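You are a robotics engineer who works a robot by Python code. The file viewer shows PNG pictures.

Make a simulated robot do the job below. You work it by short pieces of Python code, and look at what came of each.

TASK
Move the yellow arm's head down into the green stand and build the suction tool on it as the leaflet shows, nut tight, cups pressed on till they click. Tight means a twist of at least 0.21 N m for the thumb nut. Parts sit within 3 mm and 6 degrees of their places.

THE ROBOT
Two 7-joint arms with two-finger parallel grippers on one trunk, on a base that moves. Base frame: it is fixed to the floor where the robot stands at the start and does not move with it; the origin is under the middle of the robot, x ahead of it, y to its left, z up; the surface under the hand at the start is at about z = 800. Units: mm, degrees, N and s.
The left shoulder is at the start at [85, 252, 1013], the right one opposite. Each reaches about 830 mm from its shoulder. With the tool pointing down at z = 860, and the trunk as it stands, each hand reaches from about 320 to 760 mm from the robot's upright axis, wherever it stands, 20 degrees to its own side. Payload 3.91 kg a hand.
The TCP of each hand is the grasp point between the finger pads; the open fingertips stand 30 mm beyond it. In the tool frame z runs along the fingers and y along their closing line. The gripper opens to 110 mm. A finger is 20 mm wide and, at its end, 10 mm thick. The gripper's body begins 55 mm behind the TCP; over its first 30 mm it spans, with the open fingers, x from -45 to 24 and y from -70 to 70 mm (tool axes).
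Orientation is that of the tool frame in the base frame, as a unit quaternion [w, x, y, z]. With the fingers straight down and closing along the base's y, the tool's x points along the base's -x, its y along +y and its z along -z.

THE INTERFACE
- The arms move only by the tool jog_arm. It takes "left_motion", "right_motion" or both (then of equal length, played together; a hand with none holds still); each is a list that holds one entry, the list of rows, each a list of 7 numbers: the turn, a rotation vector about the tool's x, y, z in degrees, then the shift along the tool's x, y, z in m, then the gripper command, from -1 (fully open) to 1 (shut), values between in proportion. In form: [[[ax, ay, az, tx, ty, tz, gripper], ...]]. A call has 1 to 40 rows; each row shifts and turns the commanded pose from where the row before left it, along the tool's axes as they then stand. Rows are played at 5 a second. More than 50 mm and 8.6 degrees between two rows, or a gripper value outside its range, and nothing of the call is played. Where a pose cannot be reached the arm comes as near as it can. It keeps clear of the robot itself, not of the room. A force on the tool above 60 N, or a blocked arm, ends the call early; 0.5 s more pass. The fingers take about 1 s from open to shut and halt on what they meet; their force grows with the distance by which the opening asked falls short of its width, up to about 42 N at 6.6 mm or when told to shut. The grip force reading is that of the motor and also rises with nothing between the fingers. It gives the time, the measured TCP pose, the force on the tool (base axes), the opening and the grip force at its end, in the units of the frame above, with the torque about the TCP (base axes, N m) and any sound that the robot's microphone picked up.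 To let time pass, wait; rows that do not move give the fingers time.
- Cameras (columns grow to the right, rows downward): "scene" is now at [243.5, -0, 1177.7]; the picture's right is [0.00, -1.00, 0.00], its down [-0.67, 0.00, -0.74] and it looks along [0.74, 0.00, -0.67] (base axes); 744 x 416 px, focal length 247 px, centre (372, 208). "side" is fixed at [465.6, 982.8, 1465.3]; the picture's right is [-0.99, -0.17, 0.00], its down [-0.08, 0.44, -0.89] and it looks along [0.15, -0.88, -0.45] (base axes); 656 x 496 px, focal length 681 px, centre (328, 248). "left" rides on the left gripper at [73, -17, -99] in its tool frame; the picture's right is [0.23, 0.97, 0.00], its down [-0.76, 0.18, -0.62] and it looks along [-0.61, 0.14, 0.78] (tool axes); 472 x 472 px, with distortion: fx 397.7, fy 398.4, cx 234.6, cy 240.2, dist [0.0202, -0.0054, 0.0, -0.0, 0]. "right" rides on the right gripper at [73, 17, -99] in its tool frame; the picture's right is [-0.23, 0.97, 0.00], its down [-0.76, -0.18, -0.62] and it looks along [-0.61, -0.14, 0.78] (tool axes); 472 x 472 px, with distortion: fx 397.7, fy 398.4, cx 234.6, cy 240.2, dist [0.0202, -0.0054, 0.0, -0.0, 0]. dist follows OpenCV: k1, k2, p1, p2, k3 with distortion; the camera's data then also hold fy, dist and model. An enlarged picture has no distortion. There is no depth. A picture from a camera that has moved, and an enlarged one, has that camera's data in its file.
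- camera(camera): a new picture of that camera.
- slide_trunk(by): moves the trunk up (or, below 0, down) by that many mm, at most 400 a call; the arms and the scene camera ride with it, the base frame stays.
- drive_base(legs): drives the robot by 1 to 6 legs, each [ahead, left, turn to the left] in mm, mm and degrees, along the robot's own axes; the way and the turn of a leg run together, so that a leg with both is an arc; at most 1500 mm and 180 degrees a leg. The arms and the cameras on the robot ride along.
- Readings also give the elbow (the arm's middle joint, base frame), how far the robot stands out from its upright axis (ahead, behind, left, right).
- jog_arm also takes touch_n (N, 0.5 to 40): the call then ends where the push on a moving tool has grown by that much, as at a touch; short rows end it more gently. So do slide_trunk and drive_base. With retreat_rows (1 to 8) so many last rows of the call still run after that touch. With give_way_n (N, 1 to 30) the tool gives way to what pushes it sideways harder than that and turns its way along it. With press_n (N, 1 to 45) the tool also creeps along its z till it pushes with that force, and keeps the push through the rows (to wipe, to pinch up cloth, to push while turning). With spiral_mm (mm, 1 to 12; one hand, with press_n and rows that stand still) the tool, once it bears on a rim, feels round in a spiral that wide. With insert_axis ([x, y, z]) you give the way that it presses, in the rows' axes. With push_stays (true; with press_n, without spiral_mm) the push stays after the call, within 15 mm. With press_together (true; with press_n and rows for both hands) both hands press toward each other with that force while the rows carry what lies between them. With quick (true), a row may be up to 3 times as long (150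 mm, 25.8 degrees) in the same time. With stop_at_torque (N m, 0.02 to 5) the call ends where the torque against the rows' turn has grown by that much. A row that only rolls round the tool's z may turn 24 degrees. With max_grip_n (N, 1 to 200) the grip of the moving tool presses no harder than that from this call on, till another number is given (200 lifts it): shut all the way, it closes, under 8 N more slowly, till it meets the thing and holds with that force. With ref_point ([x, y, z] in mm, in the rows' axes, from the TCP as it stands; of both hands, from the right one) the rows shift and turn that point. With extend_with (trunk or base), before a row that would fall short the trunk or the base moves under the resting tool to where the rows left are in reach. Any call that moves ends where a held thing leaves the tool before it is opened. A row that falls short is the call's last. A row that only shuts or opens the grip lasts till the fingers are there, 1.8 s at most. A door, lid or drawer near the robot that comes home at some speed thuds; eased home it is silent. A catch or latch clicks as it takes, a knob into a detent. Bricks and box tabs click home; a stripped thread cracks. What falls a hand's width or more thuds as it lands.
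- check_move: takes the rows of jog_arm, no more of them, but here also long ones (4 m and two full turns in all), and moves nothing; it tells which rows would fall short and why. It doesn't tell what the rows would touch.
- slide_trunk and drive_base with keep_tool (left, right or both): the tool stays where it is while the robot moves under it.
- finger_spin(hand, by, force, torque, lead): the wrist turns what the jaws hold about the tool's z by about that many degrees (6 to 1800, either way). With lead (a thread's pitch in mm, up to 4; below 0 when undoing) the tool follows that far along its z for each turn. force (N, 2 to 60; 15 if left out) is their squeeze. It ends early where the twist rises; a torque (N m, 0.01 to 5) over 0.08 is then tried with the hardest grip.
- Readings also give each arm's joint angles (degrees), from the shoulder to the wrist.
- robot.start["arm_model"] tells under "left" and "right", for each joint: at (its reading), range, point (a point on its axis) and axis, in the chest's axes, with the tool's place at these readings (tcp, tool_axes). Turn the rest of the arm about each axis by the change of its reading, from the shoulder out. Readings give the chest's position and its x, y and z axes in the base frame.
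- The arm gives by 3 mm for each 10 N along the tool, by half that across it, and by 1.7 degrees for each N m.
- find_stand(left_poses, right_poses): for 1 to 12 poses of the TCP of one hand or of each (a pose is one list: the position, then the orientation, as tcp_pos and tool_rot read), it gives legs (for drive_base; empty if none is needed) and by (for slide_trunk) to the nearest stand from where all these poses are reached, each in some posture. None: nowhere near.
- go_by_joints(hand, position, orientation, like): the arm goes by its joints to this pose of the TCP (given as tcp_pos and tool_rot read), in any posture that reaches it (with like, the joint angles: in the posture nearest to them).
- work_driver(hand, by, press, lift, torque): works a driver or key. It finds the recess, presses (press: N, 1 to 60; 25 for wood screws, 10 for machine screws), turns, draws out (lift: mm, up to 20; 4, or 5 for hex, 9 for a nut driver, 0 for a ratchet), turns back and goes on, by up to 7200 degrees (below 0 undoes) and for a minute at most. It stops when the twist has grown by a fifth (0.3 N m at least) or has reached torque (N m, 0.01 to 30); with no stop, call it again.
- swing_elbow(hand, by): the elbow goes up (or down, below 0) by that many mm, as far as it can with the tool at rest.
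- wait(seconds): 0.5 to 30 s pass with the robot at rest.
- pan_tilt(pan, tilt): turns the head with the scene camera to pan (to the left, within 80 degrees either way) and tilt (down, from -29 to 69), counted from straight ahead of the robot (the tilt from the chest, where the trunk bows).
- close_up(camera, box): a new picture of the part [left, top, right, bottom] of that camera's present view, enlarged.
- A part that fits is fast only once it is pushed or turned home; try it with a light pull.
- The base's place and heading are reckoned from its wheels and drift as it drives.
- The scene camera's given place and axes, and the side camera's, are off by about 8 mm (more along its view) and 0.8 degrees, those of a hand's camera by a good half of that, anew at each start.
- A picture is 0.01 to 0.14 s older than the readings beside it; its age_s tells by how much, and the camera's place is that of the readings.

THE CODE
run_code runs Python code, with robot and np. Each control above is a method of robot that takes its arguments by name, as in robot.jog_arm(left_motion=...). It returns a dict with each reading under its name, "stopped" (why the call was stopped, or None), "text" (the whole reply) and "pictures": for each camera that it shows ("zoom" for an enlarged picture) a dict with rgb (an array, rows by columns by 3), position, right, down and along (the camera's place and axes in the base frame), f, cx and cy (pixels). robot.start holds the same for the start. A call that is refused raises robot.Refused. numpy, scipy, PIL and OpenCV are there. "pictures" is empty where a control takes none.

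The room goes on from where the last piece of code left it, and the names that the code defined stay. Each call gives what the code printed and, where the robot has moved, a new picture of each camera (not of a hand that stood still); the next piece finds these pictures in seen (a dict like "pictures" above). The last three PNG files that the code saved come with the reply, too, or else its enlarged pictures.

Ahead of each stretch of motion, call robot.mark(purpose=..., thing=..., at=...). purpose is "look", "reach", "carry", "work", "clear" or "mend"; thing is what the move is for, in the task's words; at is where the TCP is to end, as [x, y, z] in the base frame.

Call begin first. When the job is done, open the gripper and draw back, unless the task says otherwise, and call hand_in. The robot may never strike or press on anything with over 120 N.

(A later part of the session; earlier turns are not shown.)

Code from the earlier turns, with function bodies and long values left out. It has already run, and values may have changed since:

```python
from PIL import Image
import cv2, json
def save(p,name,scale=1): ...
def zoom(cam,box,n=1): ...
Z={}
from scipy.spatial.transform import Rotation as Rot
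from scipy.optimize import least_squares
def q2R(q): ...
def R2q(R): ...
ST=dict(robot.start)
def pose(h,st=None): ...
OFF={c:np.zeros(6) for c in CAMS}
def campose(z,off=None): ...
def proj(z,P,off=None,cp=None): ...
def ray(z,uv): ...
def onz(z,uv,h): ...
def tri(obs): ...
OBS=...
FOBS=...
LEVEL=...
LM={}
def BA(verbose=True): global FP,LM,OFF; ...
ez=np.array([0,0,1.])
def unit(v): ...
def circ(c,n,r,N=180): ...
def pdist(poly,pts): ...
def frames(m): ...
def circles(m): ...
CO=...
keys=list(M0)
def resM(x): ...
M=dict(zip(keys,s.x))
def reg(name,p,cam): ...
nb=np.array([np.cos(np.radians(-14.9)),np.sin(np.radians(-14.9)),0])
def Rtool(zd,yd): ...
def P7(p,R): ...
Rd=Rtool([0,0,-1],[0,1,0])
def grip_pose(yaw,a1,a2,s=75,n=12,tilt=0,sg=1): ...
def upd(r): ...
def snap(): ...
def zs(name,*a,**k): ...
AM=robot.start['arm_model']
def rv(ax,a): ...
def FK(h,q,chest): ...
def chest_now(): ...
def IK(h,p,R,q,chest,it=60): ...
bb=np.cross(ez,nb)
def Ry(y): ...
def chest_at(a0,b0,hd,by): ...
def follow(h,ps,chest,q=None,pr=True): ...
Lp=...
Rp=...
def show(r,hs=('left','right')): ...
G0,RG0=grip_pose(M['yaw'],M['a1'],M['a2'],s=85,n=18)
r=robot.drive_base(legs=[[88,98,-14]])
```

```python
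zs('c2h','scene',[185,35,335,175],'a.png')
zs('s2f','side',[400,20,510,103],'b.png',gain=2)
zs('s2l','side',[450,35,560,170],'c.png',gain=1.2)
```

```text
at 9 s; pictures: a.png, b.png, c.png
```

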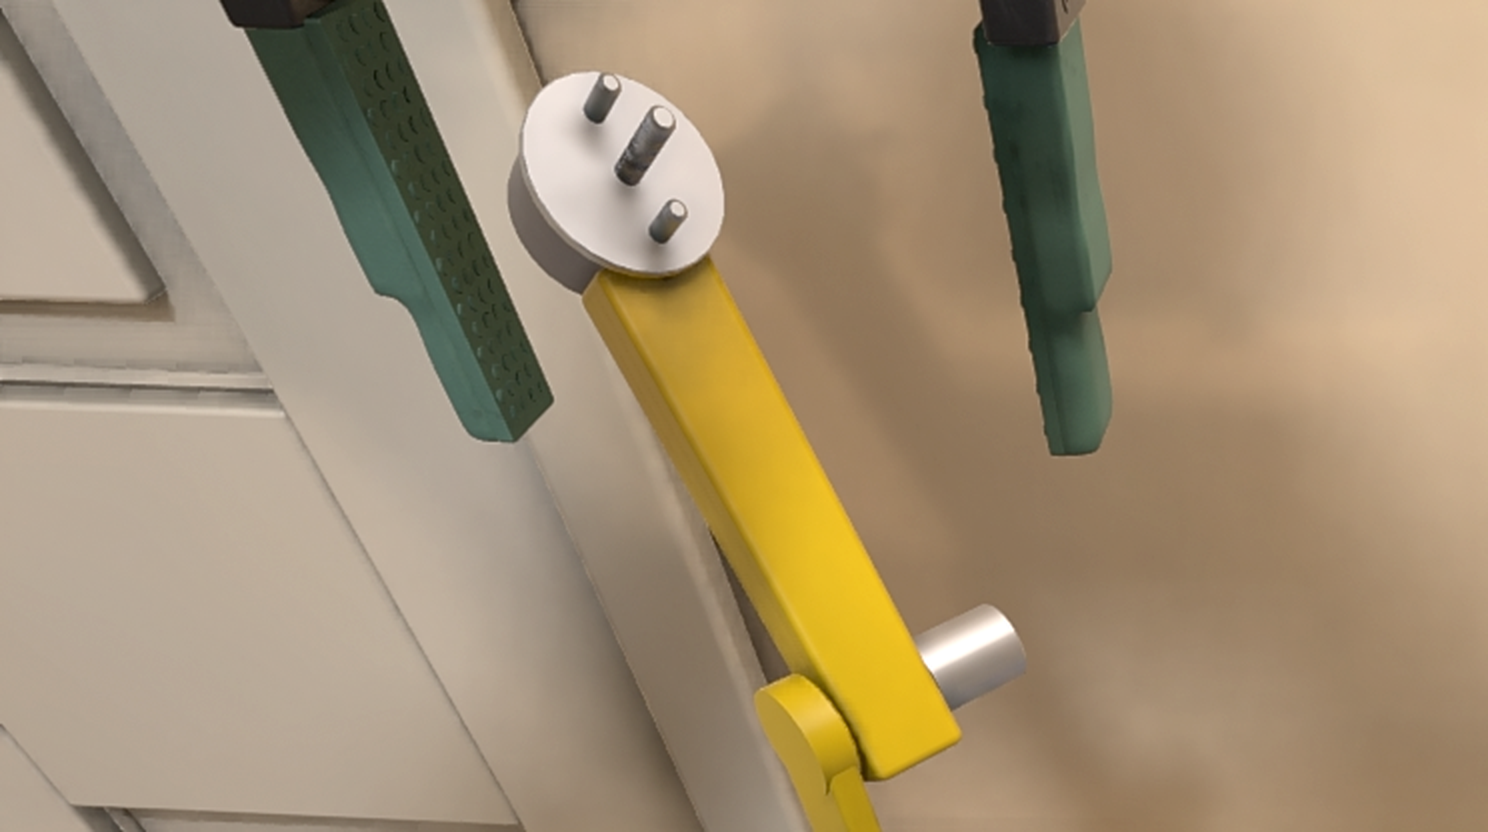

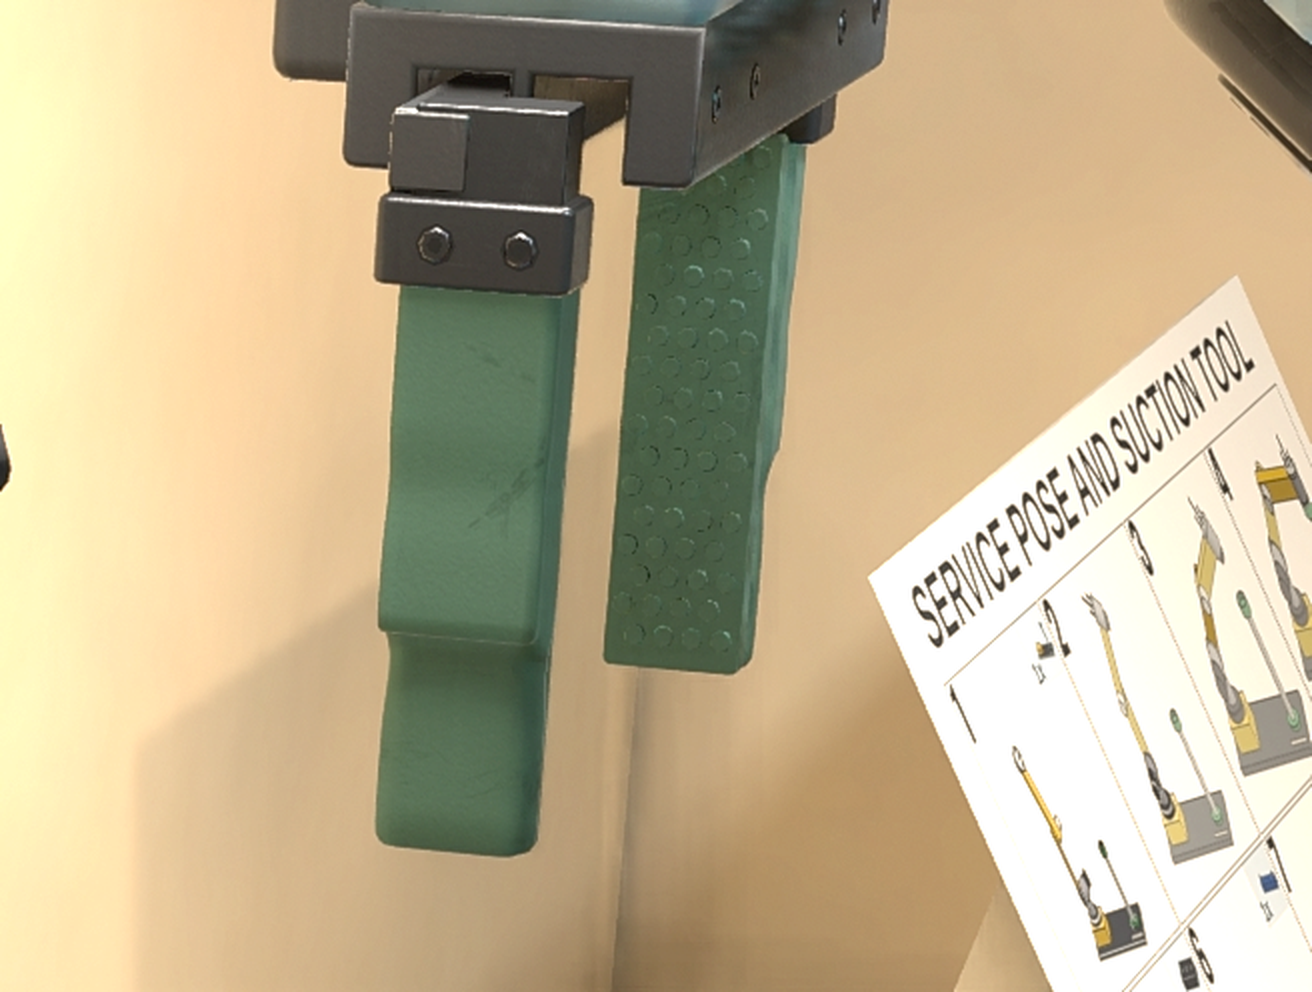

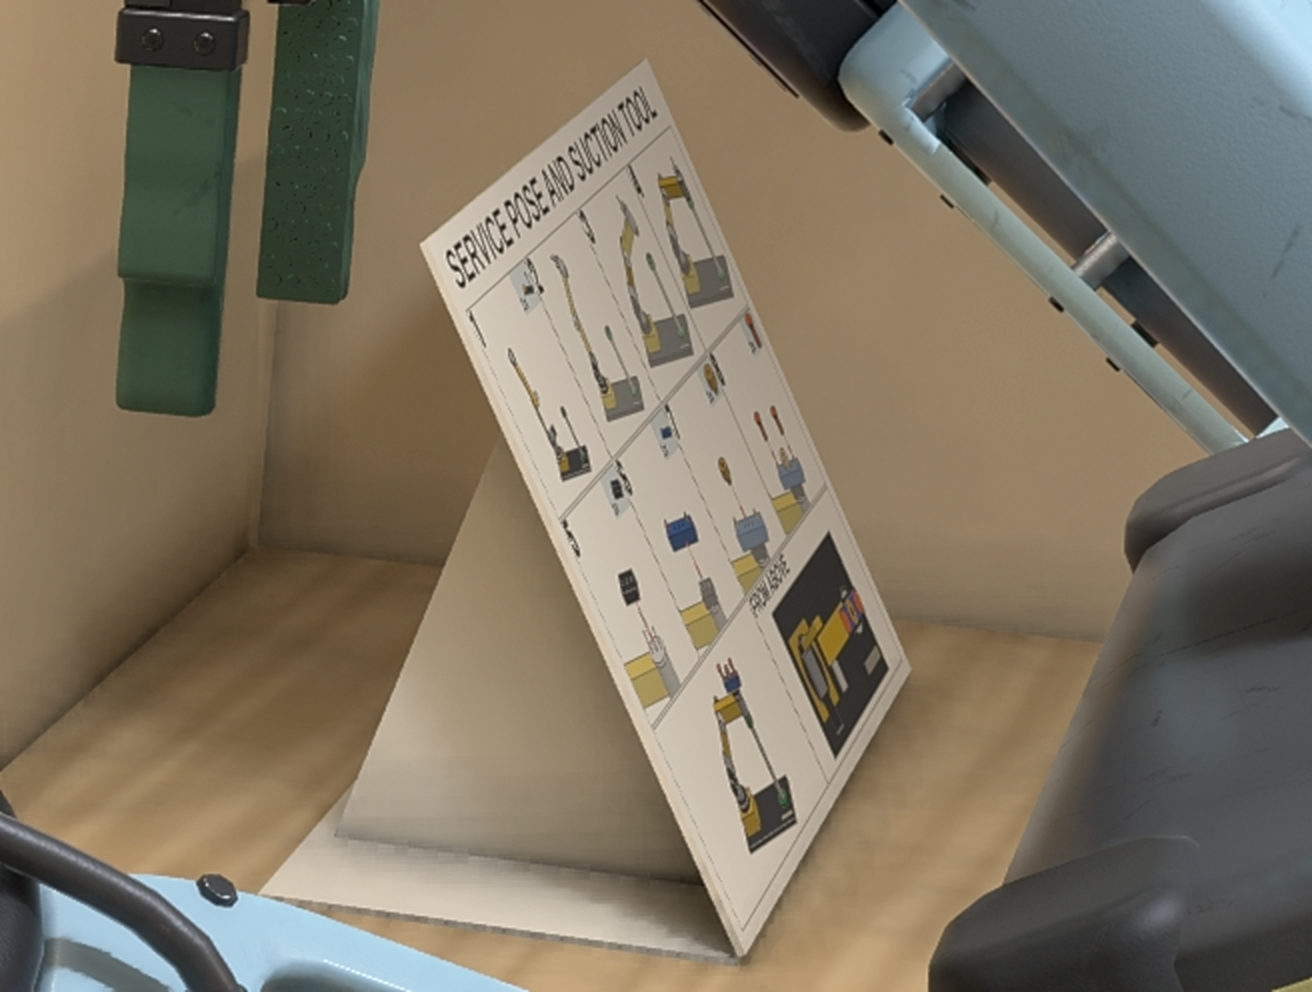

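```python
for k,z in Z.items():
    z['old']= k not in('r2','l2','c2','c2h','s2f','s2l')
OFF['odo']=np.zeros(6); CAMS=['scene','side','left','right','odo']
def odo(p,R,off):
    o=(off or OFF)['odo']; Q=Rot.from_rotvec(np.radians(o[3:])).as_matrix(); return Q@p+o[:3],Q@R
_campose=campose
def campose(z,off=None):
    c,R=_campose(z,off)
    if z.get('old') and z['cam']!='side': c,R=odo(c,R,off)
    return c,R
OBS['r2']=dict(L1=(1179,305),L2=(925,360),L3=(920,315),L4=(1179,260),NUT=(750.5,794.5),CUPR=(1008.5,815),MFR=(497,915),BC2=(593,55))
OBS['l2']=dict(CUPR=(69,505.5),CUPL=(1366,602),PNL=(1376,90))
OBS['c2']=dict(L1=(720,491),L2=(852,497),L3=(853,520),L4=(719,513),NUT=(955,324),CUPL=(253,328),MFR=(1096,303),STAND=(815.5,218.5),SA=(552,583.5),SM=(538,607),SB=(523.5,631.5),BL=(936,761.5),BM=(961.5,746.5),BR=(986.5,732),BC2=(1027,676),BC3=(1063,722),BC1=(857,770))
OBS['c2h']=dict(STUD0=(664,118),PINA0=(611,82),PINB0=(677.5,209))
FOBS+=[('c2h','left',1,1,(514,442)),('c2h','left',-1,1,(554,400)),('c2h','left',1,-1,(1051,454)),('s2f','right',-1,-1,(604,663)),('s2f','right',1,-1,(738,674))]
def BA(verbose=True):
    global OFF,LM,FP
    names=sorted({n for v in OBS.values() for n in v})
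    names=[n for n in names if sum(n in v for v in OBS.values())>1]
    X0=np.array([tri([(k,v[n]) for k,v in OBS.items() if n in v]) for n in names]); ix={n:i for i,n in enumerate(names)}
    def unpack(x): return {c:x[6*i:6*i+6] for i,c in enumerate(CAMS)},x[30:33],x[33:].reshape(-1,3)
    def res(x,lab=None):
        off,fp,X=unpack(x); r=[]
        for c in CAMS:
            s=np.array([5,5,8,.5,.5,.5])*(1 if c in('scene','side') else .55)
            if c=='odo': s=np.array([5,5,.3,.03,.03,.6])
            r+=list(off[c]/s)
        r+=list((fp-np.array([10,0,30]))/np.array([1,.7,.7]))
        for k,v in OBS.items():
            ns=[n for n in v if n in ix]
            if not ns: continue
            P=X[[ix[n] for n in ns]]; z=Z[k]
            sg=np.hypot(1.2,0.12*z['f']*z['sc']/np.linalg.norm(P-z['position'],axis=1))[:,None]
            e=proj(k,P,off)-np.array([v[n] for n in ns]); r+=list((e/sg).ravel())
            if lab is not None: lab+=[(k,n,ee) for n,ee in zip(ns,e)]
        for k,h,sx,sy,uv in FOBS:
            st=Z[k]['st']; p,R=pose(h,st)
            if Z[k].get('old'): p,R=odo(p,R,off)
            e=proj(k,p+R@np.array([sx*fp[0],sy*(st[h+'_opening']/2+fp[1]),fp[2]]),off)-uv; r+=list(e/3)
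            if lab is not None: lab.append((k,(h,sx,sy),e))
        for g in LEVEL:
            zz=np.array([X[ix[n],2] for n in g if n in ix]); r+=list((zz-zz.mean())/.15)
        return np.array(r)
    s=least_squares(res,np.r_[np.concatenate([OFF[c] for c in CAMS]),10,0,30,X0.ravel()])
    OFF,FP,X=unpack(s.x); LM={n:X[i] for n,i in ix.items()}
    sd=np.sqrt(np.diag(np.linalg.inv(s.jac.T@s.jac))); so,_,sX=unpack(sd)
    lab=[];res(s.x,lab)
    print('cost',s.cost,'n',len(s.fun)-len(s.x),'FP',FP)
    for c in CAMS: print(c,OFF[c],so[c])
    for l in lab:
        if np.abs(l[2]).max()>3.5: print(l)
    for n in names:
        if verbose is True or (verbose and n in verbose): print(n,LM[n],sX[ix[n]])
BA(['SM','SA','SB','BM','NL','NR','NUT','CUPL','CUPR','STAND','STUD0','MFR'])
CO=[c for c in CO if c[0]!='hb']+[('hb','s_head',[(146,431),(380,729)]),
 ('fl','c2h',[(523,140),(545,87),(590,71),(700,140),(724,200),(705,257),(655,274),(600,258),(550,208)]),
 ('el','c2h',[(755,700),(765,686),(800,722),(826,780),(770,745)]),('el','l2',[(1221,605),(1333,780),(1275,735),(1235,665)]),
 ('emot','c2h',[(990,604),(1015,628),(1026,660)]),('emot','l2',[(859,885),(880,940),(930,982)]),('mot','l2',[(794,578),(820,640),(870,686)]),
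 ('sh','l2',[(1127,292),(1232,470)]),('sh','c2',[(296,300),(345,364),(312,340)])]
s=least_squares(resM,[M[k] for k in keys],loss='soft_l1'); M=dict(zip(keys,s.x)); print(s.cost,{k:round(float(v),1) for k,v in M.items()})
d=LM['STAND'][:2]-[M['bx'],M['by']]; print(np.linalg.norm(d),np.degrees(np.arctan2(d[1],d[0])))
F=frames(M)
def onplane(k,uv,p0,n):
    c,d=ray(k,uv); return c+d*((p0-c)@n)/(d@n)
B=np.array([F['d2'],F['v'],F['n2']])
for k,uv in [('c2h',(715,262)),('c2h',(961,736)),('l2',(984,718)),('l2',(1234,1414))]: print('right edge',B@(onplane(k,uv,F['E']+14*F['n2'],F['n2'])-F['E']))
for k,uv in [('s_head',(897,990)),('s_head',(625,990)),('s_elb',(526,324)),('c2h',(583,298))]: print('left side',B@(onplane(k,uv,F['E']+15*F['v'],F['v'])-F['E']))
```

```text
cost 91.00293286782149 n 212 FP [ 9.58  0.78 30.24]
scene [  0.9   -3.22 -10.34   0.07   0.42   0.19] [0.38 0.51 0.28 0.07 0.05 0.03]
side [ 4.46  4.97 -3.1  -0.18  0.17 -0.24] [1.59 1.07 1.63 0.04 0.08 0.05]
left [-1.68 -0.77  5.2   0.11 -0.28  0.17] [0.3  0.43 0.58 0.09 0.07 0.06]
right [-1.44  1.48 -3.43 -0.24 -0.23 -0.08] [0.3  0.39 0.52 0.07 0.06 0.05]
odo [ 0.56 -0.35  0.17  0.02 -0.03  0.04] [0.38 0.52 0.24 0.02 0.02 0.04]
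('s_elb', 'CUPR', array([-5.64, -0.62]))
('l_full', ('left', 1, 1), array([-4.1 , -2.78]))
('l_full', ('left', 1, -1), array([ 3.51, -0.6 ]))
('r_full', ('right', -1, -1), array([-0.98,  5.26]))
BM [ 431.7  -121.98  827.29] [0.42 0.39 0.98]
CUPL [741.81 200.97 835.4 ] [0.8  0.44 1.07]
CUPR [ 709.11 -142.17  835.73] [0.73 0.49 1.07]
MFR [ 682.75 -318.42  812.07] [0.8  0.8  1.05]
NL [421.76 -86.62 837.08] [0.41 0.35 0.97]
NR [ 441.92 -157.38  837.08] [0.44 0.44 0.98]
NUT [ 670.36 -215.07  827.65] [0.7  0.6  1.09]
SA [548.32  46.96 822.63] [0.51 0.32 1.03]
SB [525.69  63.4  822.61] [0.48 0.33 1.03]
SM [536.99  55.16 822.68] [0.5  0.32 1.03]
STAND [620.78 -93.94 980.65] [0.55 0.42 0.86]
STUD0 [ 703.01  132.93 1180.  ] [0.74 0.3  0.68]
57.60211344757138 {'bx': 676.7, 'by': 114.9, 'zt': 867.2, 'rt': 34.2, 'rc': 16.9, 'zs': 911.2, 'yaw': 34.9, 'a1': 84.9, 'a2': 59.7, 'L1': 119.7, 'L2': 139.9, 'vs': 31.2, 'rs': 21.9, 've': 30.9, 're': 16.8, 'vm': -60.3, 'rm': 15.6, 'vem': -43.4, 'rem': 11.3, 'hf': 19.4, 'rf': 22.6, 'hs': 57.1, 'hp': 38.3, 'hb': -17.4, 'rh': 21.5, 'hplug': -30.6, 'rpl': 12.6}
216.15425098862394 -104.98591925306626
right edge [117.43 -11.56  14.  ]
right edge [-17.72 -10.44  14.  ]
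right edge [-16.86 -11.05  14.  ]
right edge [101.17 -11.95  14.  ]
left side [57.28 15.   12.65]
left side [ 78.97  15.   -12.81]
left side [ 9.13 15.   12.48]
left side [123.5   15.   -14.97]
at 9 s; pictures: none, as the robot has not moved
```

```python
def gcmd(mm): return float(np.clip(1-2*mm/110,-1,1))
def rows_of(start,path):
    p0,R0=start; rows=[]
    for p,R,g in path:
        w=np.degrees(Rot.from_matrix(R0.T@R).as_rotvec()); t=R0.T@(np.asarray(p)-p0)/1000
        rows.append([float(a) for a in np.r_[w,t,g]]); p0,R0=np.asarray(p,float),R
    return rows
def slerp(R0,R1,t): return Rot.from_rotvec(Rot.from_matrix(R1@R0.T).as_rotvec()*t).as_matrix()@R0
def ang(R0,R1): return np.degrees(np.linalg.norm(Rot.from_matrix(R1@R0.T).as_rotvec()))
def ease(n):
    t=np.linspace(0,1,n+1)[1:]; return 0.4*t+0.6*(3*t*t-2*t**3)
def line(a,b,g,step=30,da=6,via=None,g0=None):
    (p0,R0),(p1,R1)=a,b; p0=np.asarray(p0,float);p1=np.asarray(p1,float)
    C=[p0]+[np.asarray(v,float) for v in (via or [])]+[p1]
    def bez(t):
        Q=list(C)
        while len(Q)>1: Q=[x+(y-x)*t for x,y in zip(Q,Q[1:])]
        return Q[0]
    ts=np.linspace(0,1,200); PP=np.array([bez(t) for t in ts]); L=np.r_[0,np.cumsum(np.linalg.norm(np.diff(PP,axis=0),axis=1))]+ts*1e-6
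    n=int(max(1,np.ceil(max(L[-1]/step,ang(R0,R1)/da))))
    return [(bez(np.interp(t*L[-1],L,ts)),slerp(R0,R1,t),g) for t in ease(n)]
CMD={h:pose(h) for h in('left','right')}
def run(h,path,start=None,**k):
    r=robot.jog_arm(**{h+'_motion':[rows_of(start or CMD[h],path)]},**k); show(r,(h,))
    CMD[h]=(np.asarray(path[-1][0],float),path[-1][1]); p,R=pose(h)
    print('  err',p-CMD[h][0],np.degrees(Rot.from_matrix(R@CMD[h][1].T).as_rotvec()),'chest',ST['chest position'],'base',ST['robot x, y, heading'])
    return r
def chk(h,path,start=None): print(robot.check_move(**{h+'_motion':[rows_of(start or CMD[h],path)]})['text'])
def mark(p,t,at): robot.mark(purpose=p,thing=t,at=[float(a) for a in at])
gp=lambda y,a1,a2,n=18: grip_pose(y,a1,a2,s=85,n=n)
Y0,A10,A20=M['yaw'],M['a1'],M['a2']; Y1=-105.0
pre=gp(Y0,A10,A20,75)
p1=line(CMD['left'],pre,gcmd(64))
full=p1+[(*gp(y,A10,A20),1) for y in np.linspace(Y0,Y1,15)]+[(*gp(Y1,a,a-25),1) for a in(73,61,50)]+[(*gp(Y1,50,a),1) for a in(12,0)]+[(*gp(Y1,50,0,110),1)]
print(len(full)); chk('left',full)
```

```text
34
every row is in reach
at 9 s; pictures: scene, side
```

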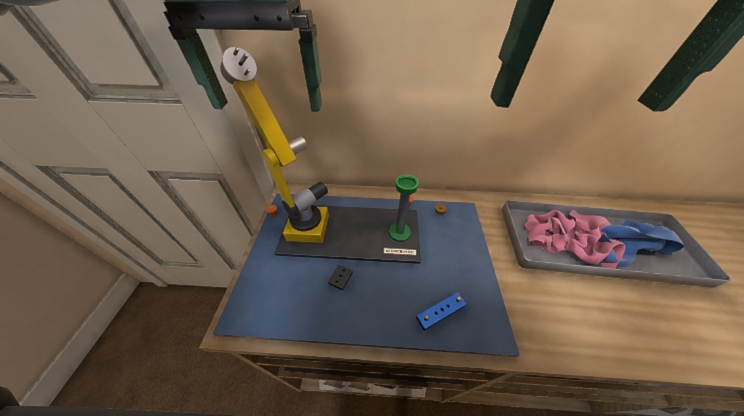

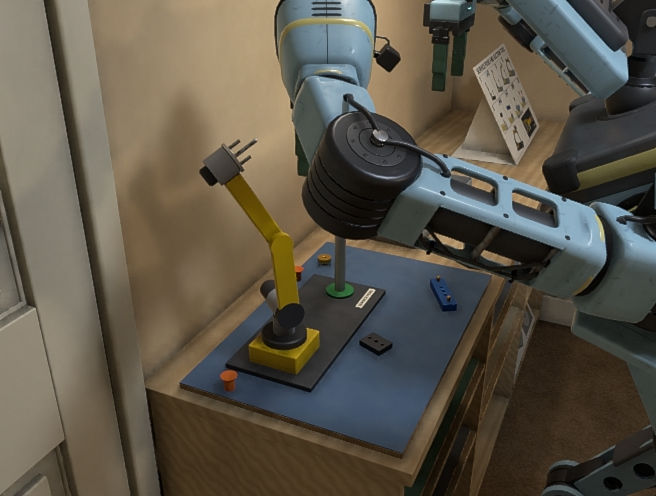

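```python
mark('reach',"yellow arm's forearm",gp(Y0,A10,A20)[0])
r=run('left',p1)
def overlay(k,fn,polys=(),pts=(),gain=1.4):
    z=Z[k]; im=np.clip(255*(z['rgb']/255.*gain)**0.85,0,255).astype(np.uint8); im=cv2.resize(im,None,fx=z['sc'],fy=z['sc'],interpolation=cv2.INTER_CUBIC)
    for P in polys: cv2.polylines(im,[((proj(k,np.array(P))-.5)*16).astype(np.int32)],False,(255,0,0),1,cv2.LINE_AA,4)
    for P in pts:
        u=proj(k,P); cv2.drawMarker(im,(int(u[0]),int(u[1])),(255,0,0),cv2.MARKER_CROSS,14,1)
    Image.fromarray(im).save(fn)
def armpolys(m):
    F=frames(m); out=[circ(*c) for c in circles(m).values()]
    for a in(-13,13):
        for b in(-13,13): out.append([F['E']+a*F['v']+b*F['n2']+s*F['d2'] for s in(-17,120)])
    for s,h in((0,m['hs']),(14,m['hp']),(-14,m['hp'])): out.append([F['H']+s*F['d2']+F['n2']*t for t in(m['hf'],h)])
    return out
zs('l3','left',[0,0,472,472],'a.png'); overlay('l3','a.png',armpolys(M))
```

```text
t 11.8 stopped: None
left pos [665.6, 108.4, 1141.8] rot [0.476, -0.26, 0.827, 0.148] F [-0.2, 1.2, -0.1] T [0.0, 0.0, 0.0] open 63.6 grip 0.1 q [154.6, 16.3, -111.9, 103.0, 73.1, -108.8, 122.1] elbow [499.7, 313.4, 1303.6]
  > left joints allow a turn about the tool's z of: [290.0, -50.0]
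  err [-1.9  -0.05  0.19] [-0.09 -0.14 -0.12] chest [145.1, 72.5, 1129.8] base [100.5, 84.7, -13.7]
at 12 s; pictures: scene, left, side, a.png
```

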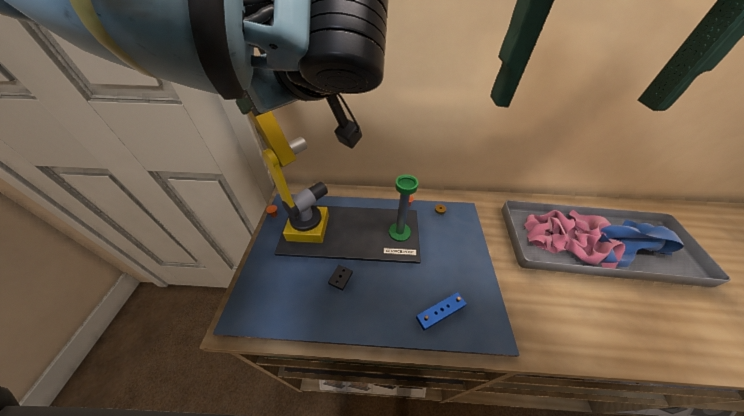

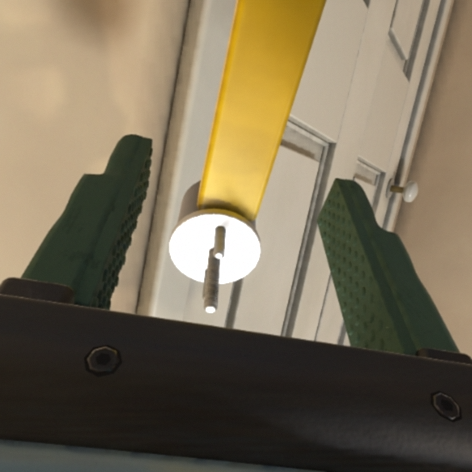

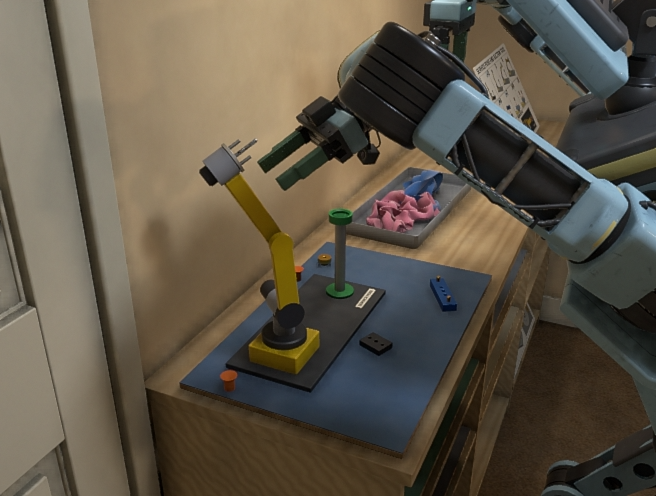

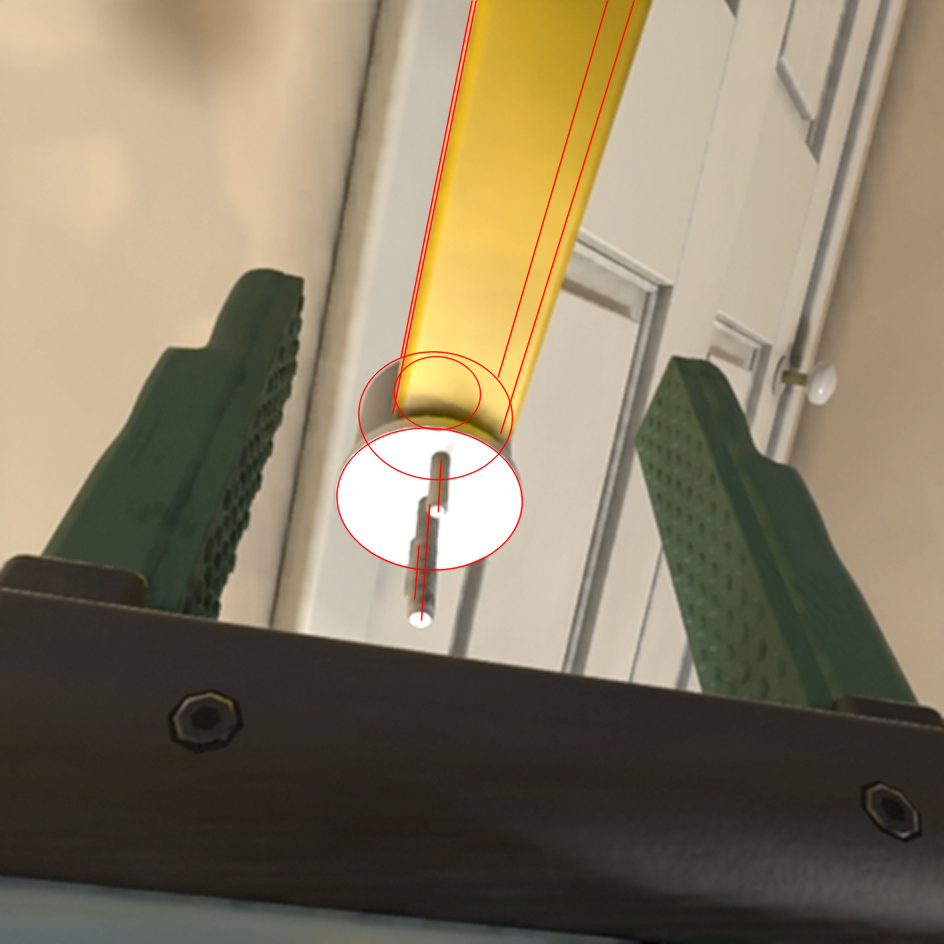

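```python
F=frames(M)
for uv in [(476,0),(402,380),(651,0),(528,400)]: print(B@(onplane('l3',uv,F['E']+12*F['n2'],F['n2'])-F['E']))
def gp(y,a1,a2,n=18):
    p,R=grip_pose(y,a1,a2,s=85,n=n); return p+1.7*R[:,1],R
g=gp(Y0,A10,A20)
r=run('left',line(pose('left'),g,gcmd(50),step=14),start=pose('left'))
if not r['stopped']:
    r=run('left',[(*g,1)]*3)
```

```text
[ 34.27 -13.04  12.  ]
[111.17 -12.44  12.  ]
[27.64 15.94 12.  ]
[109.86  17.02  12.  ]
t 13.3 stopped: None
left pos [706.5, 139.3, 1114.4] rot [0.476, -0.263, 0.826, 0.15] F [-0.1, 0.2, 0.5] T [-0.02, 0.02, 0.01] open 49.9 grip 0.0 q [151.2, 20.7, -115.5, 101.6, 67.0, -104.5, 119.6] elbow [509.9, 337.6, 1287.5]
  > left joints allow a turn about the tool's z of: [290.0, -60.0]
  err [-0.38  1.26  1.51] [-0.05 -0.19  0.3 ] chest [145.0, 72.4, 1129.8] base [100.4, 84.7, -13.7]
t 14.2 stopped: None
left pos [706.7, 139.3, 1114.3] rot [0.476, -0.263, 0.826, 0.15] F [0.6, 0.6, 0.1] T [0.02, -0.05, 0.03] open 29.5 grip 41.6 q [151.2, 20.7, -115.5, 101.6, 67.0, -104.5, 119.6] elbow [509.9, 337.6, 1287.5]
  > left_mean force: [0.25, -0.14, -0.2]
  > right_mean force: [0.05, 0.13, 0.17]
  > left joints allow a turn about the tool's z of: [290.0, -60.0]
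  err [-0.18  1.26  1.41] [-0.05 -0.19  0.3 ] chest [145.0, 72.4, 1129.7] base [100.5, 84.7, -13.7]
at 14 s; pictures: scene, left, side
```

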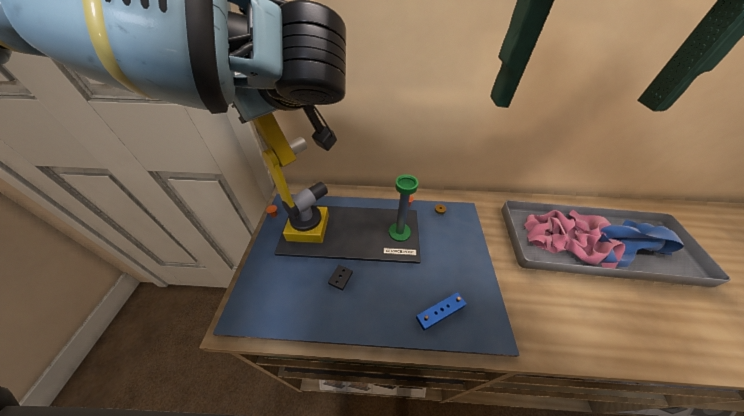

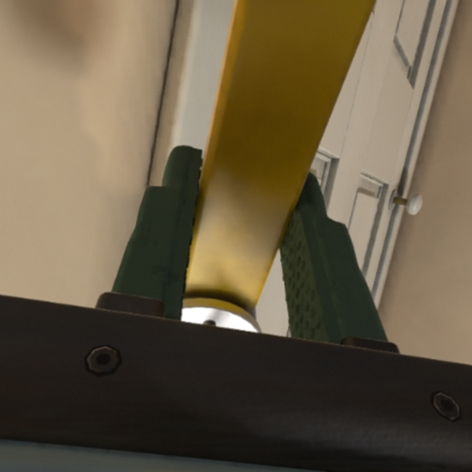

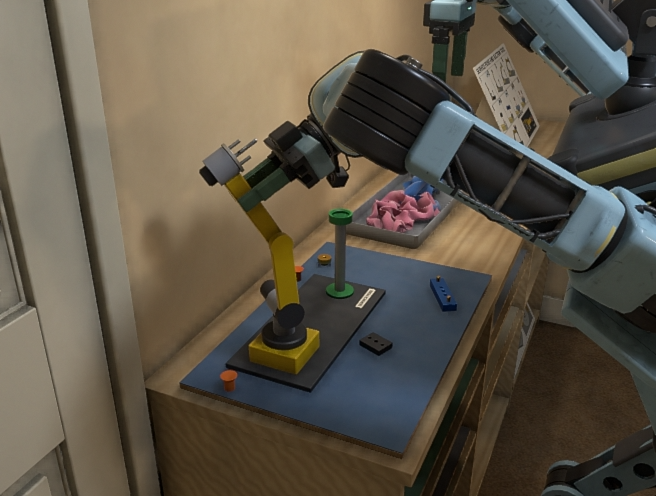

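```python
def linkT(y,a1,a2):
    F=frames(dict(M,yaw=y,a1=a1,a2=a2)); return F['E'],np.array([F['d2'],F['v'],F['n2']]).T
E_,B_=linkT(Y0,A10,A20); p,R=pose('left'); REL=(B_.T@(p-E_),B_.T@R); print(REL)
def hp(y,a1,a2):
    E_,B_=linkT(y,a1,a2); return E_+B_@REL[0],B_@REL[1]
CMD['left']=pose('left')
mark('work',"yellow arm's turret",hp(Y1,A10,A20)[0])
r=run('left',[(*hp(Y0+(10-Y0)*t,A10,A20),1) for t in ease(7)])
zs('s4','side',[180,120,400,400],'a.png'); overlay('s4','a.png',armpolys(dict(M,yaw=10)),[LM[k] for k in('L1','L2','L3','L4','PNL','STAND')])
```

```text
(array([86.51,  2.84, 18.22]), array([[-1., -0.,  0.],
       [-0.,  1.,  0.],
       [-0.,  0., -1.]]))
t 16.0 stopped: None
left pos [714.0, 123.3, 1113.9] rot [0.496, -0.078, 0.864, 0.045] F [0.7, 2.2, 3.0] T [0.02, 0.08, 0.23] open 29.5 grip 42.6 q [150.8, 30.6, -112.8, 112.1, 55.4, -88.6, 105.5] elbow [510.8, 391.4, 1271.2]
  > left joints allow a turn about the tool's z of: [280.0, -100.0]
  err [-0.2  -1.06 -0.4 ] [0.14 0.17 0.03] chest [144.6, 72.7, 1129.6] base [100.5, 84.7, -13.7]
at 16 s; pictures: scene, left, side, a.png
```

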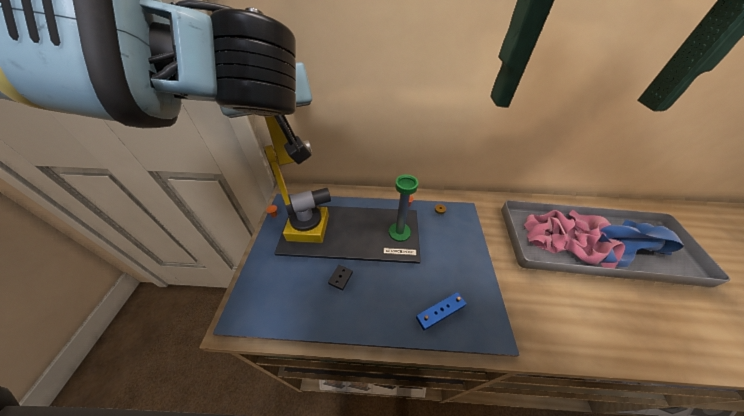

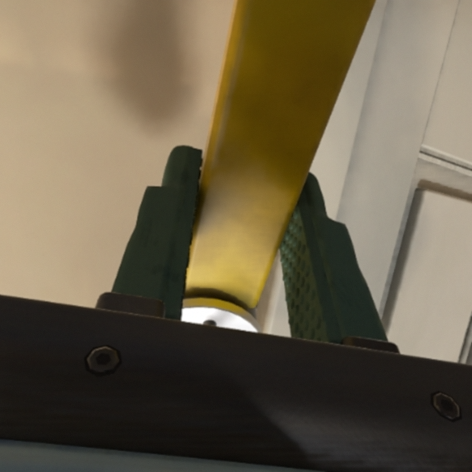

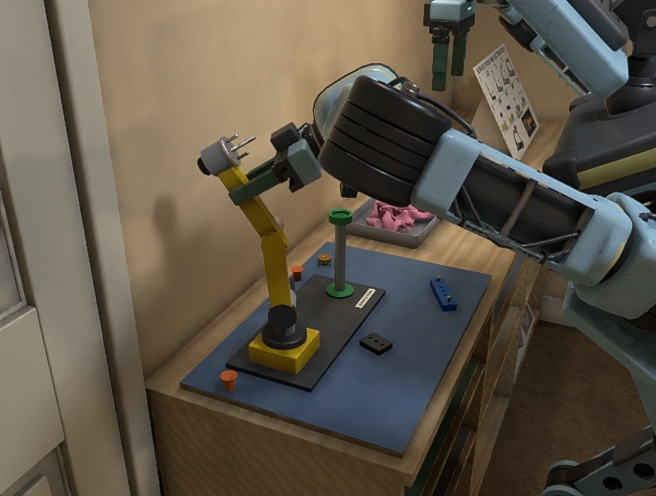

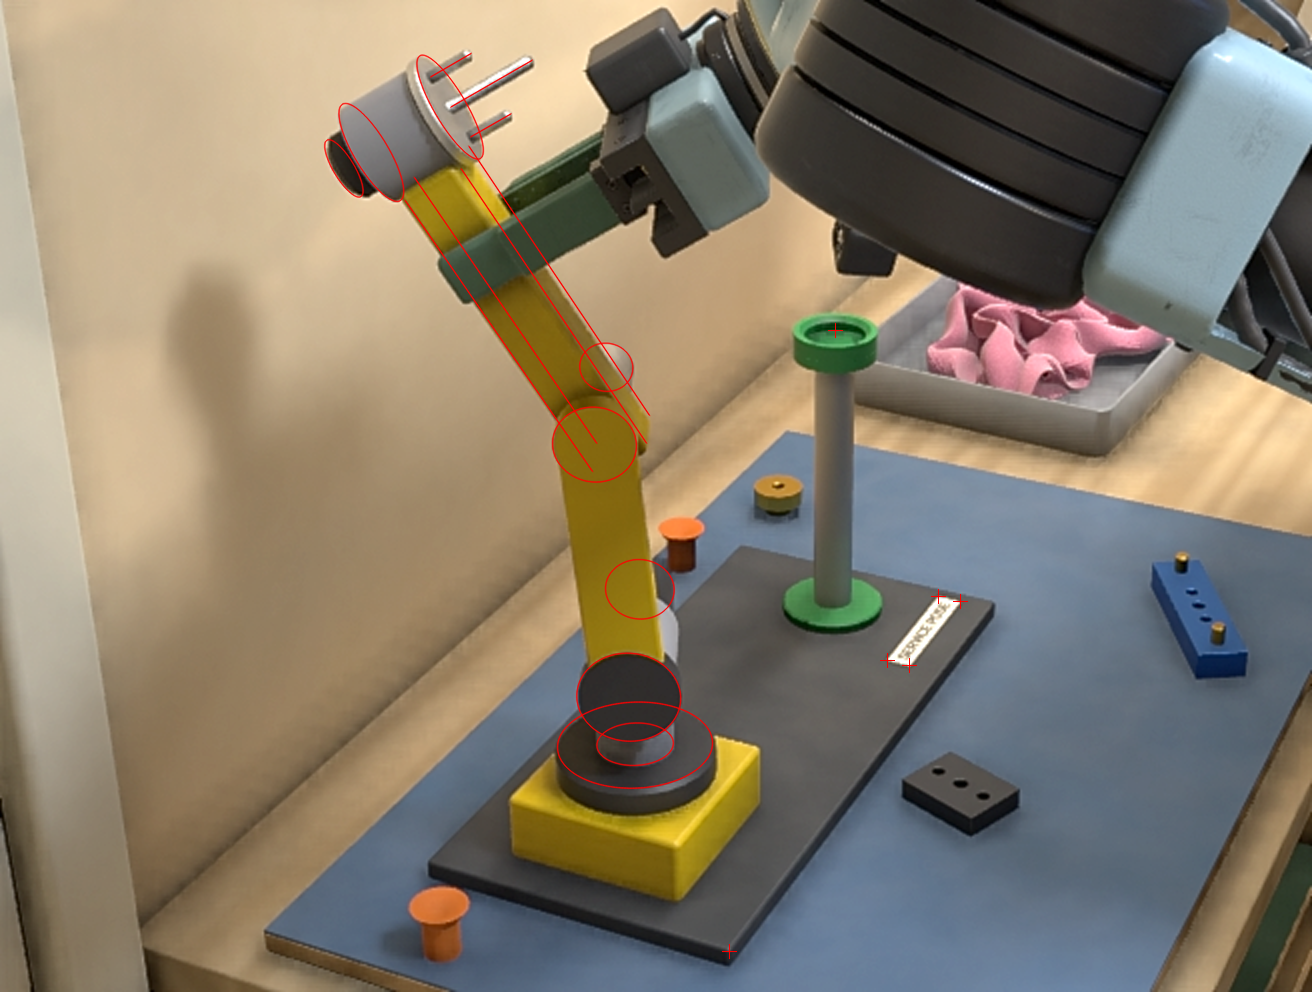

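```python
r=run('left',[(*hp(10+(Y1-10)*t,A10,A20),1) for t in ease(30)])
zs('s5','side',[180,120,400,400],'a.png'); overlay('s5','a.png',armpolys(dict(M,yaw=Y1)),[LM[k] for k in('L1','L2','L3','L4','PNL','STAND')])
zs('c5','scene',[250,30,480,270],'b.png'); overlay('c5','b.png',armpolys(dict(M,yaw=Y1)),[LM[k] for k in('L1','L2','L3','L4','PNL','STAND')])
```

```text
t 22.3 stopped: None
left pos [669.7, 75.4, 1115.4] rot [0.305, 0.683, 0.533, -0.394] F [-3.5, 0.8, 4.2] T [0.09, -0.15, 0.4] open 29.5 grip 41.9 q [124.7, 46.2, -84.0, 87.8, 141.1, -61.9, -56.1] elbow [516.0, 469.9, 1150.5]
  > left joints allow a turn about the tool's z of: [130.0, -240.0]
  err [ 0.27 -1.43  1.1 ] [0.06 0.03 0.52] chest [144.5, 72.5, 1128.1] base [100.4, 84.8, -13.7]
at 22 s; pictures: scene, left, side, a.png, b.png
```

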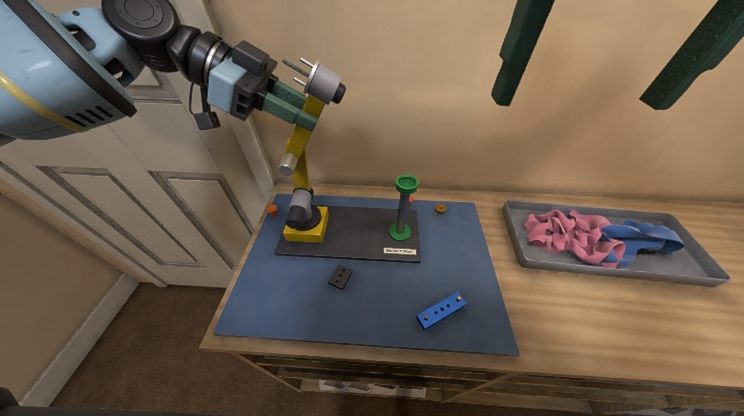

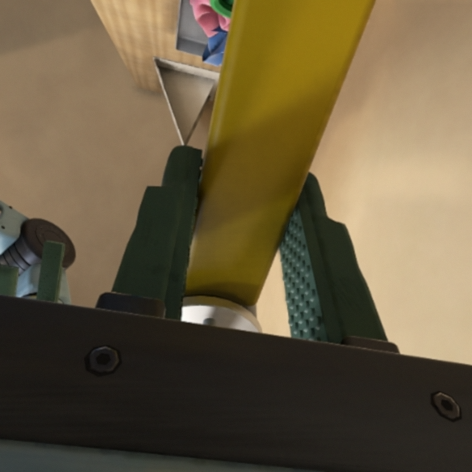

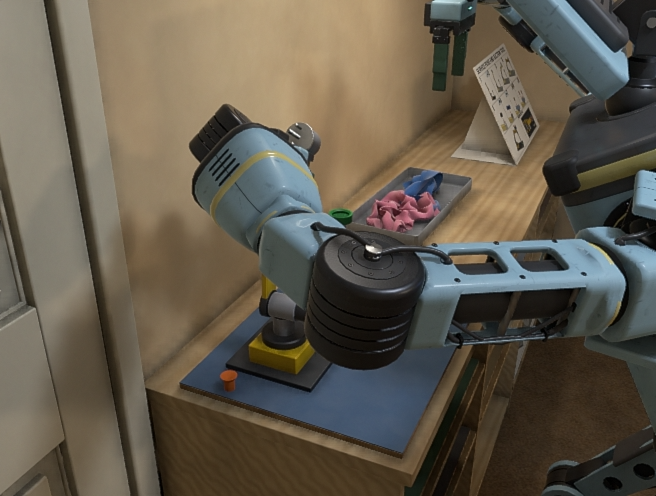

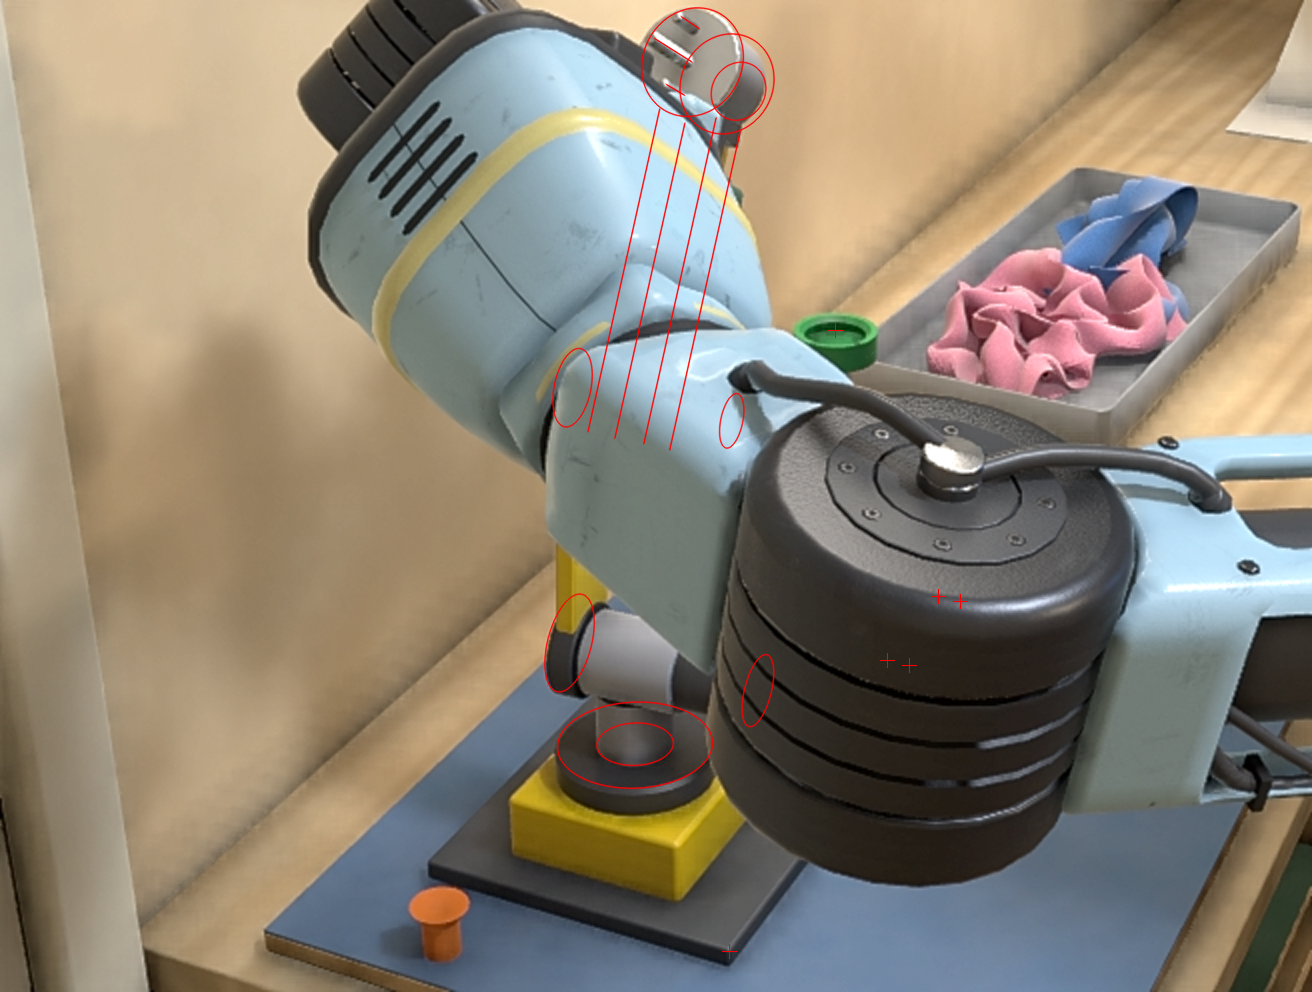

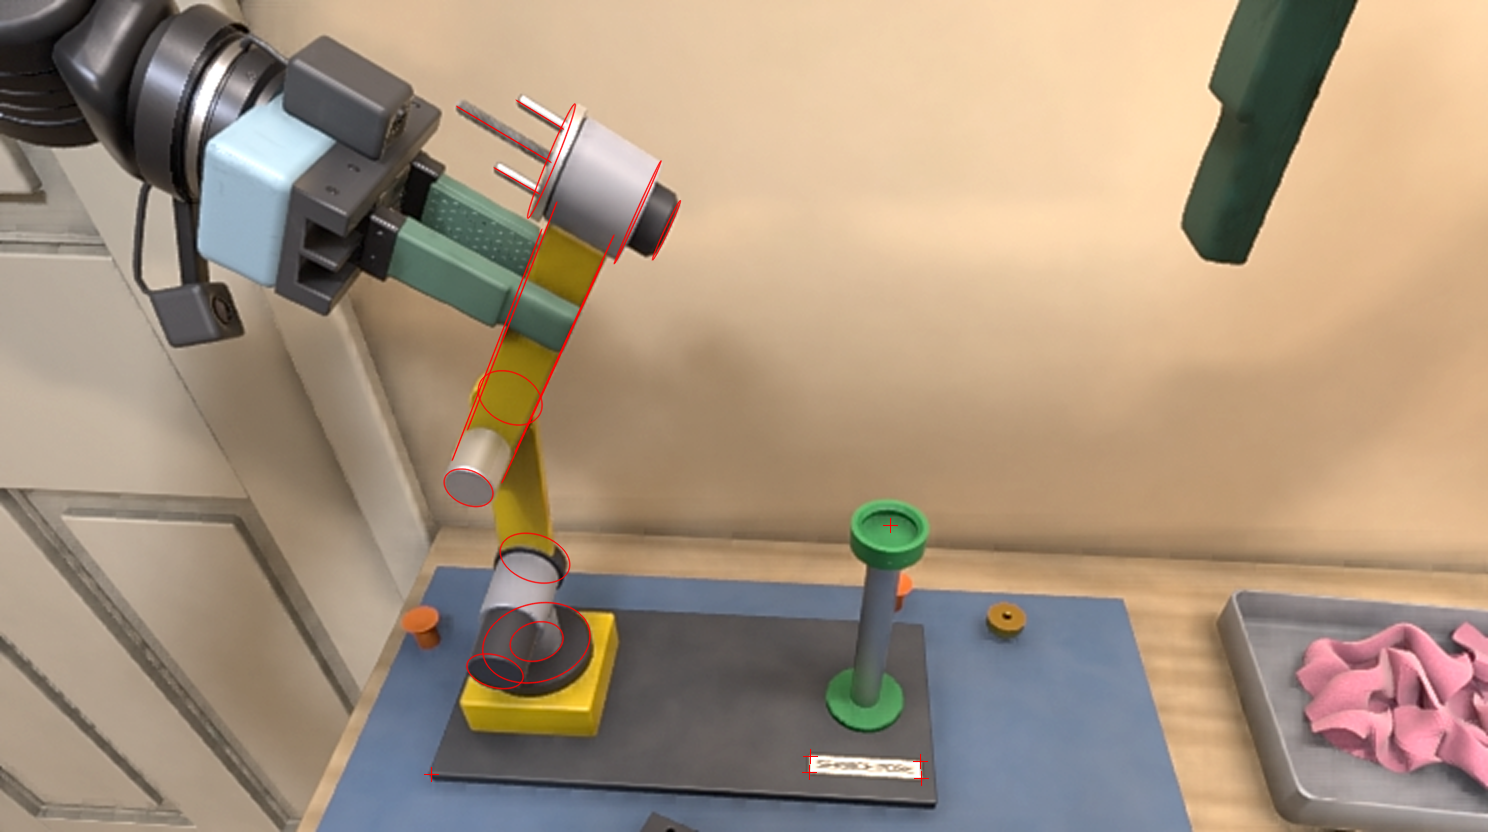

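```python
A1=50.4; dE=A20-A10
mark('work',"yellow arm's head into the green stand",hp(Y1,A1,0)[0])
path=[(*hp(Y1,A10+(A1-A10)*t,A10+(A1-A10)*t+dE),1) for t in ease(14)]+[(*hp(Y1,A1,A1+dE+(6-A1-dE)*t),1) for t in ease(7)]
r=run('left',path)
mm=dict(M,yaw=Y1,a1=A1,a2=6)
zs('s6','side',[285,150,395,233],'a.png'); overlay('s6','a.png',armpolys(mm),[LM['STAND']])
zs('c6','scene',[350,130,474,200],'b.png'); overlay('c6','b.png',armpolys(mm),[LM['STAND']])
zs('r6','right',[290,120,472,300],'c.png'); overlay('r6','c.png',armpolys(mm),[LM['STAND']])
```

```text
t 26.7 stopped: None
left pos [638.8, -41.8, 1028.8] rot [0.034, 0.79, 0.611, -0.047] F [-2.3, 1.4, -0.4] T [-0.25, -0.1, -0.01] open 29.5 grip 41.6 q [140.5, 9.5, -107.7, 74.1, 118.6, -78.1, -31.8] elbow [534.0, 265.8, 1238.6]
  > left joints allow a turn about the tool's z of: [140.0, -220.0]
  err [ 0.9  -0.97 -1.78] [-0.41  0.49  0.13] chest [146.1, 73.4, 1130.6] base [100.4, 84.8, -13.7]
at 27 s; pictures: scene, left, side, a.png, b.png, c.png
```

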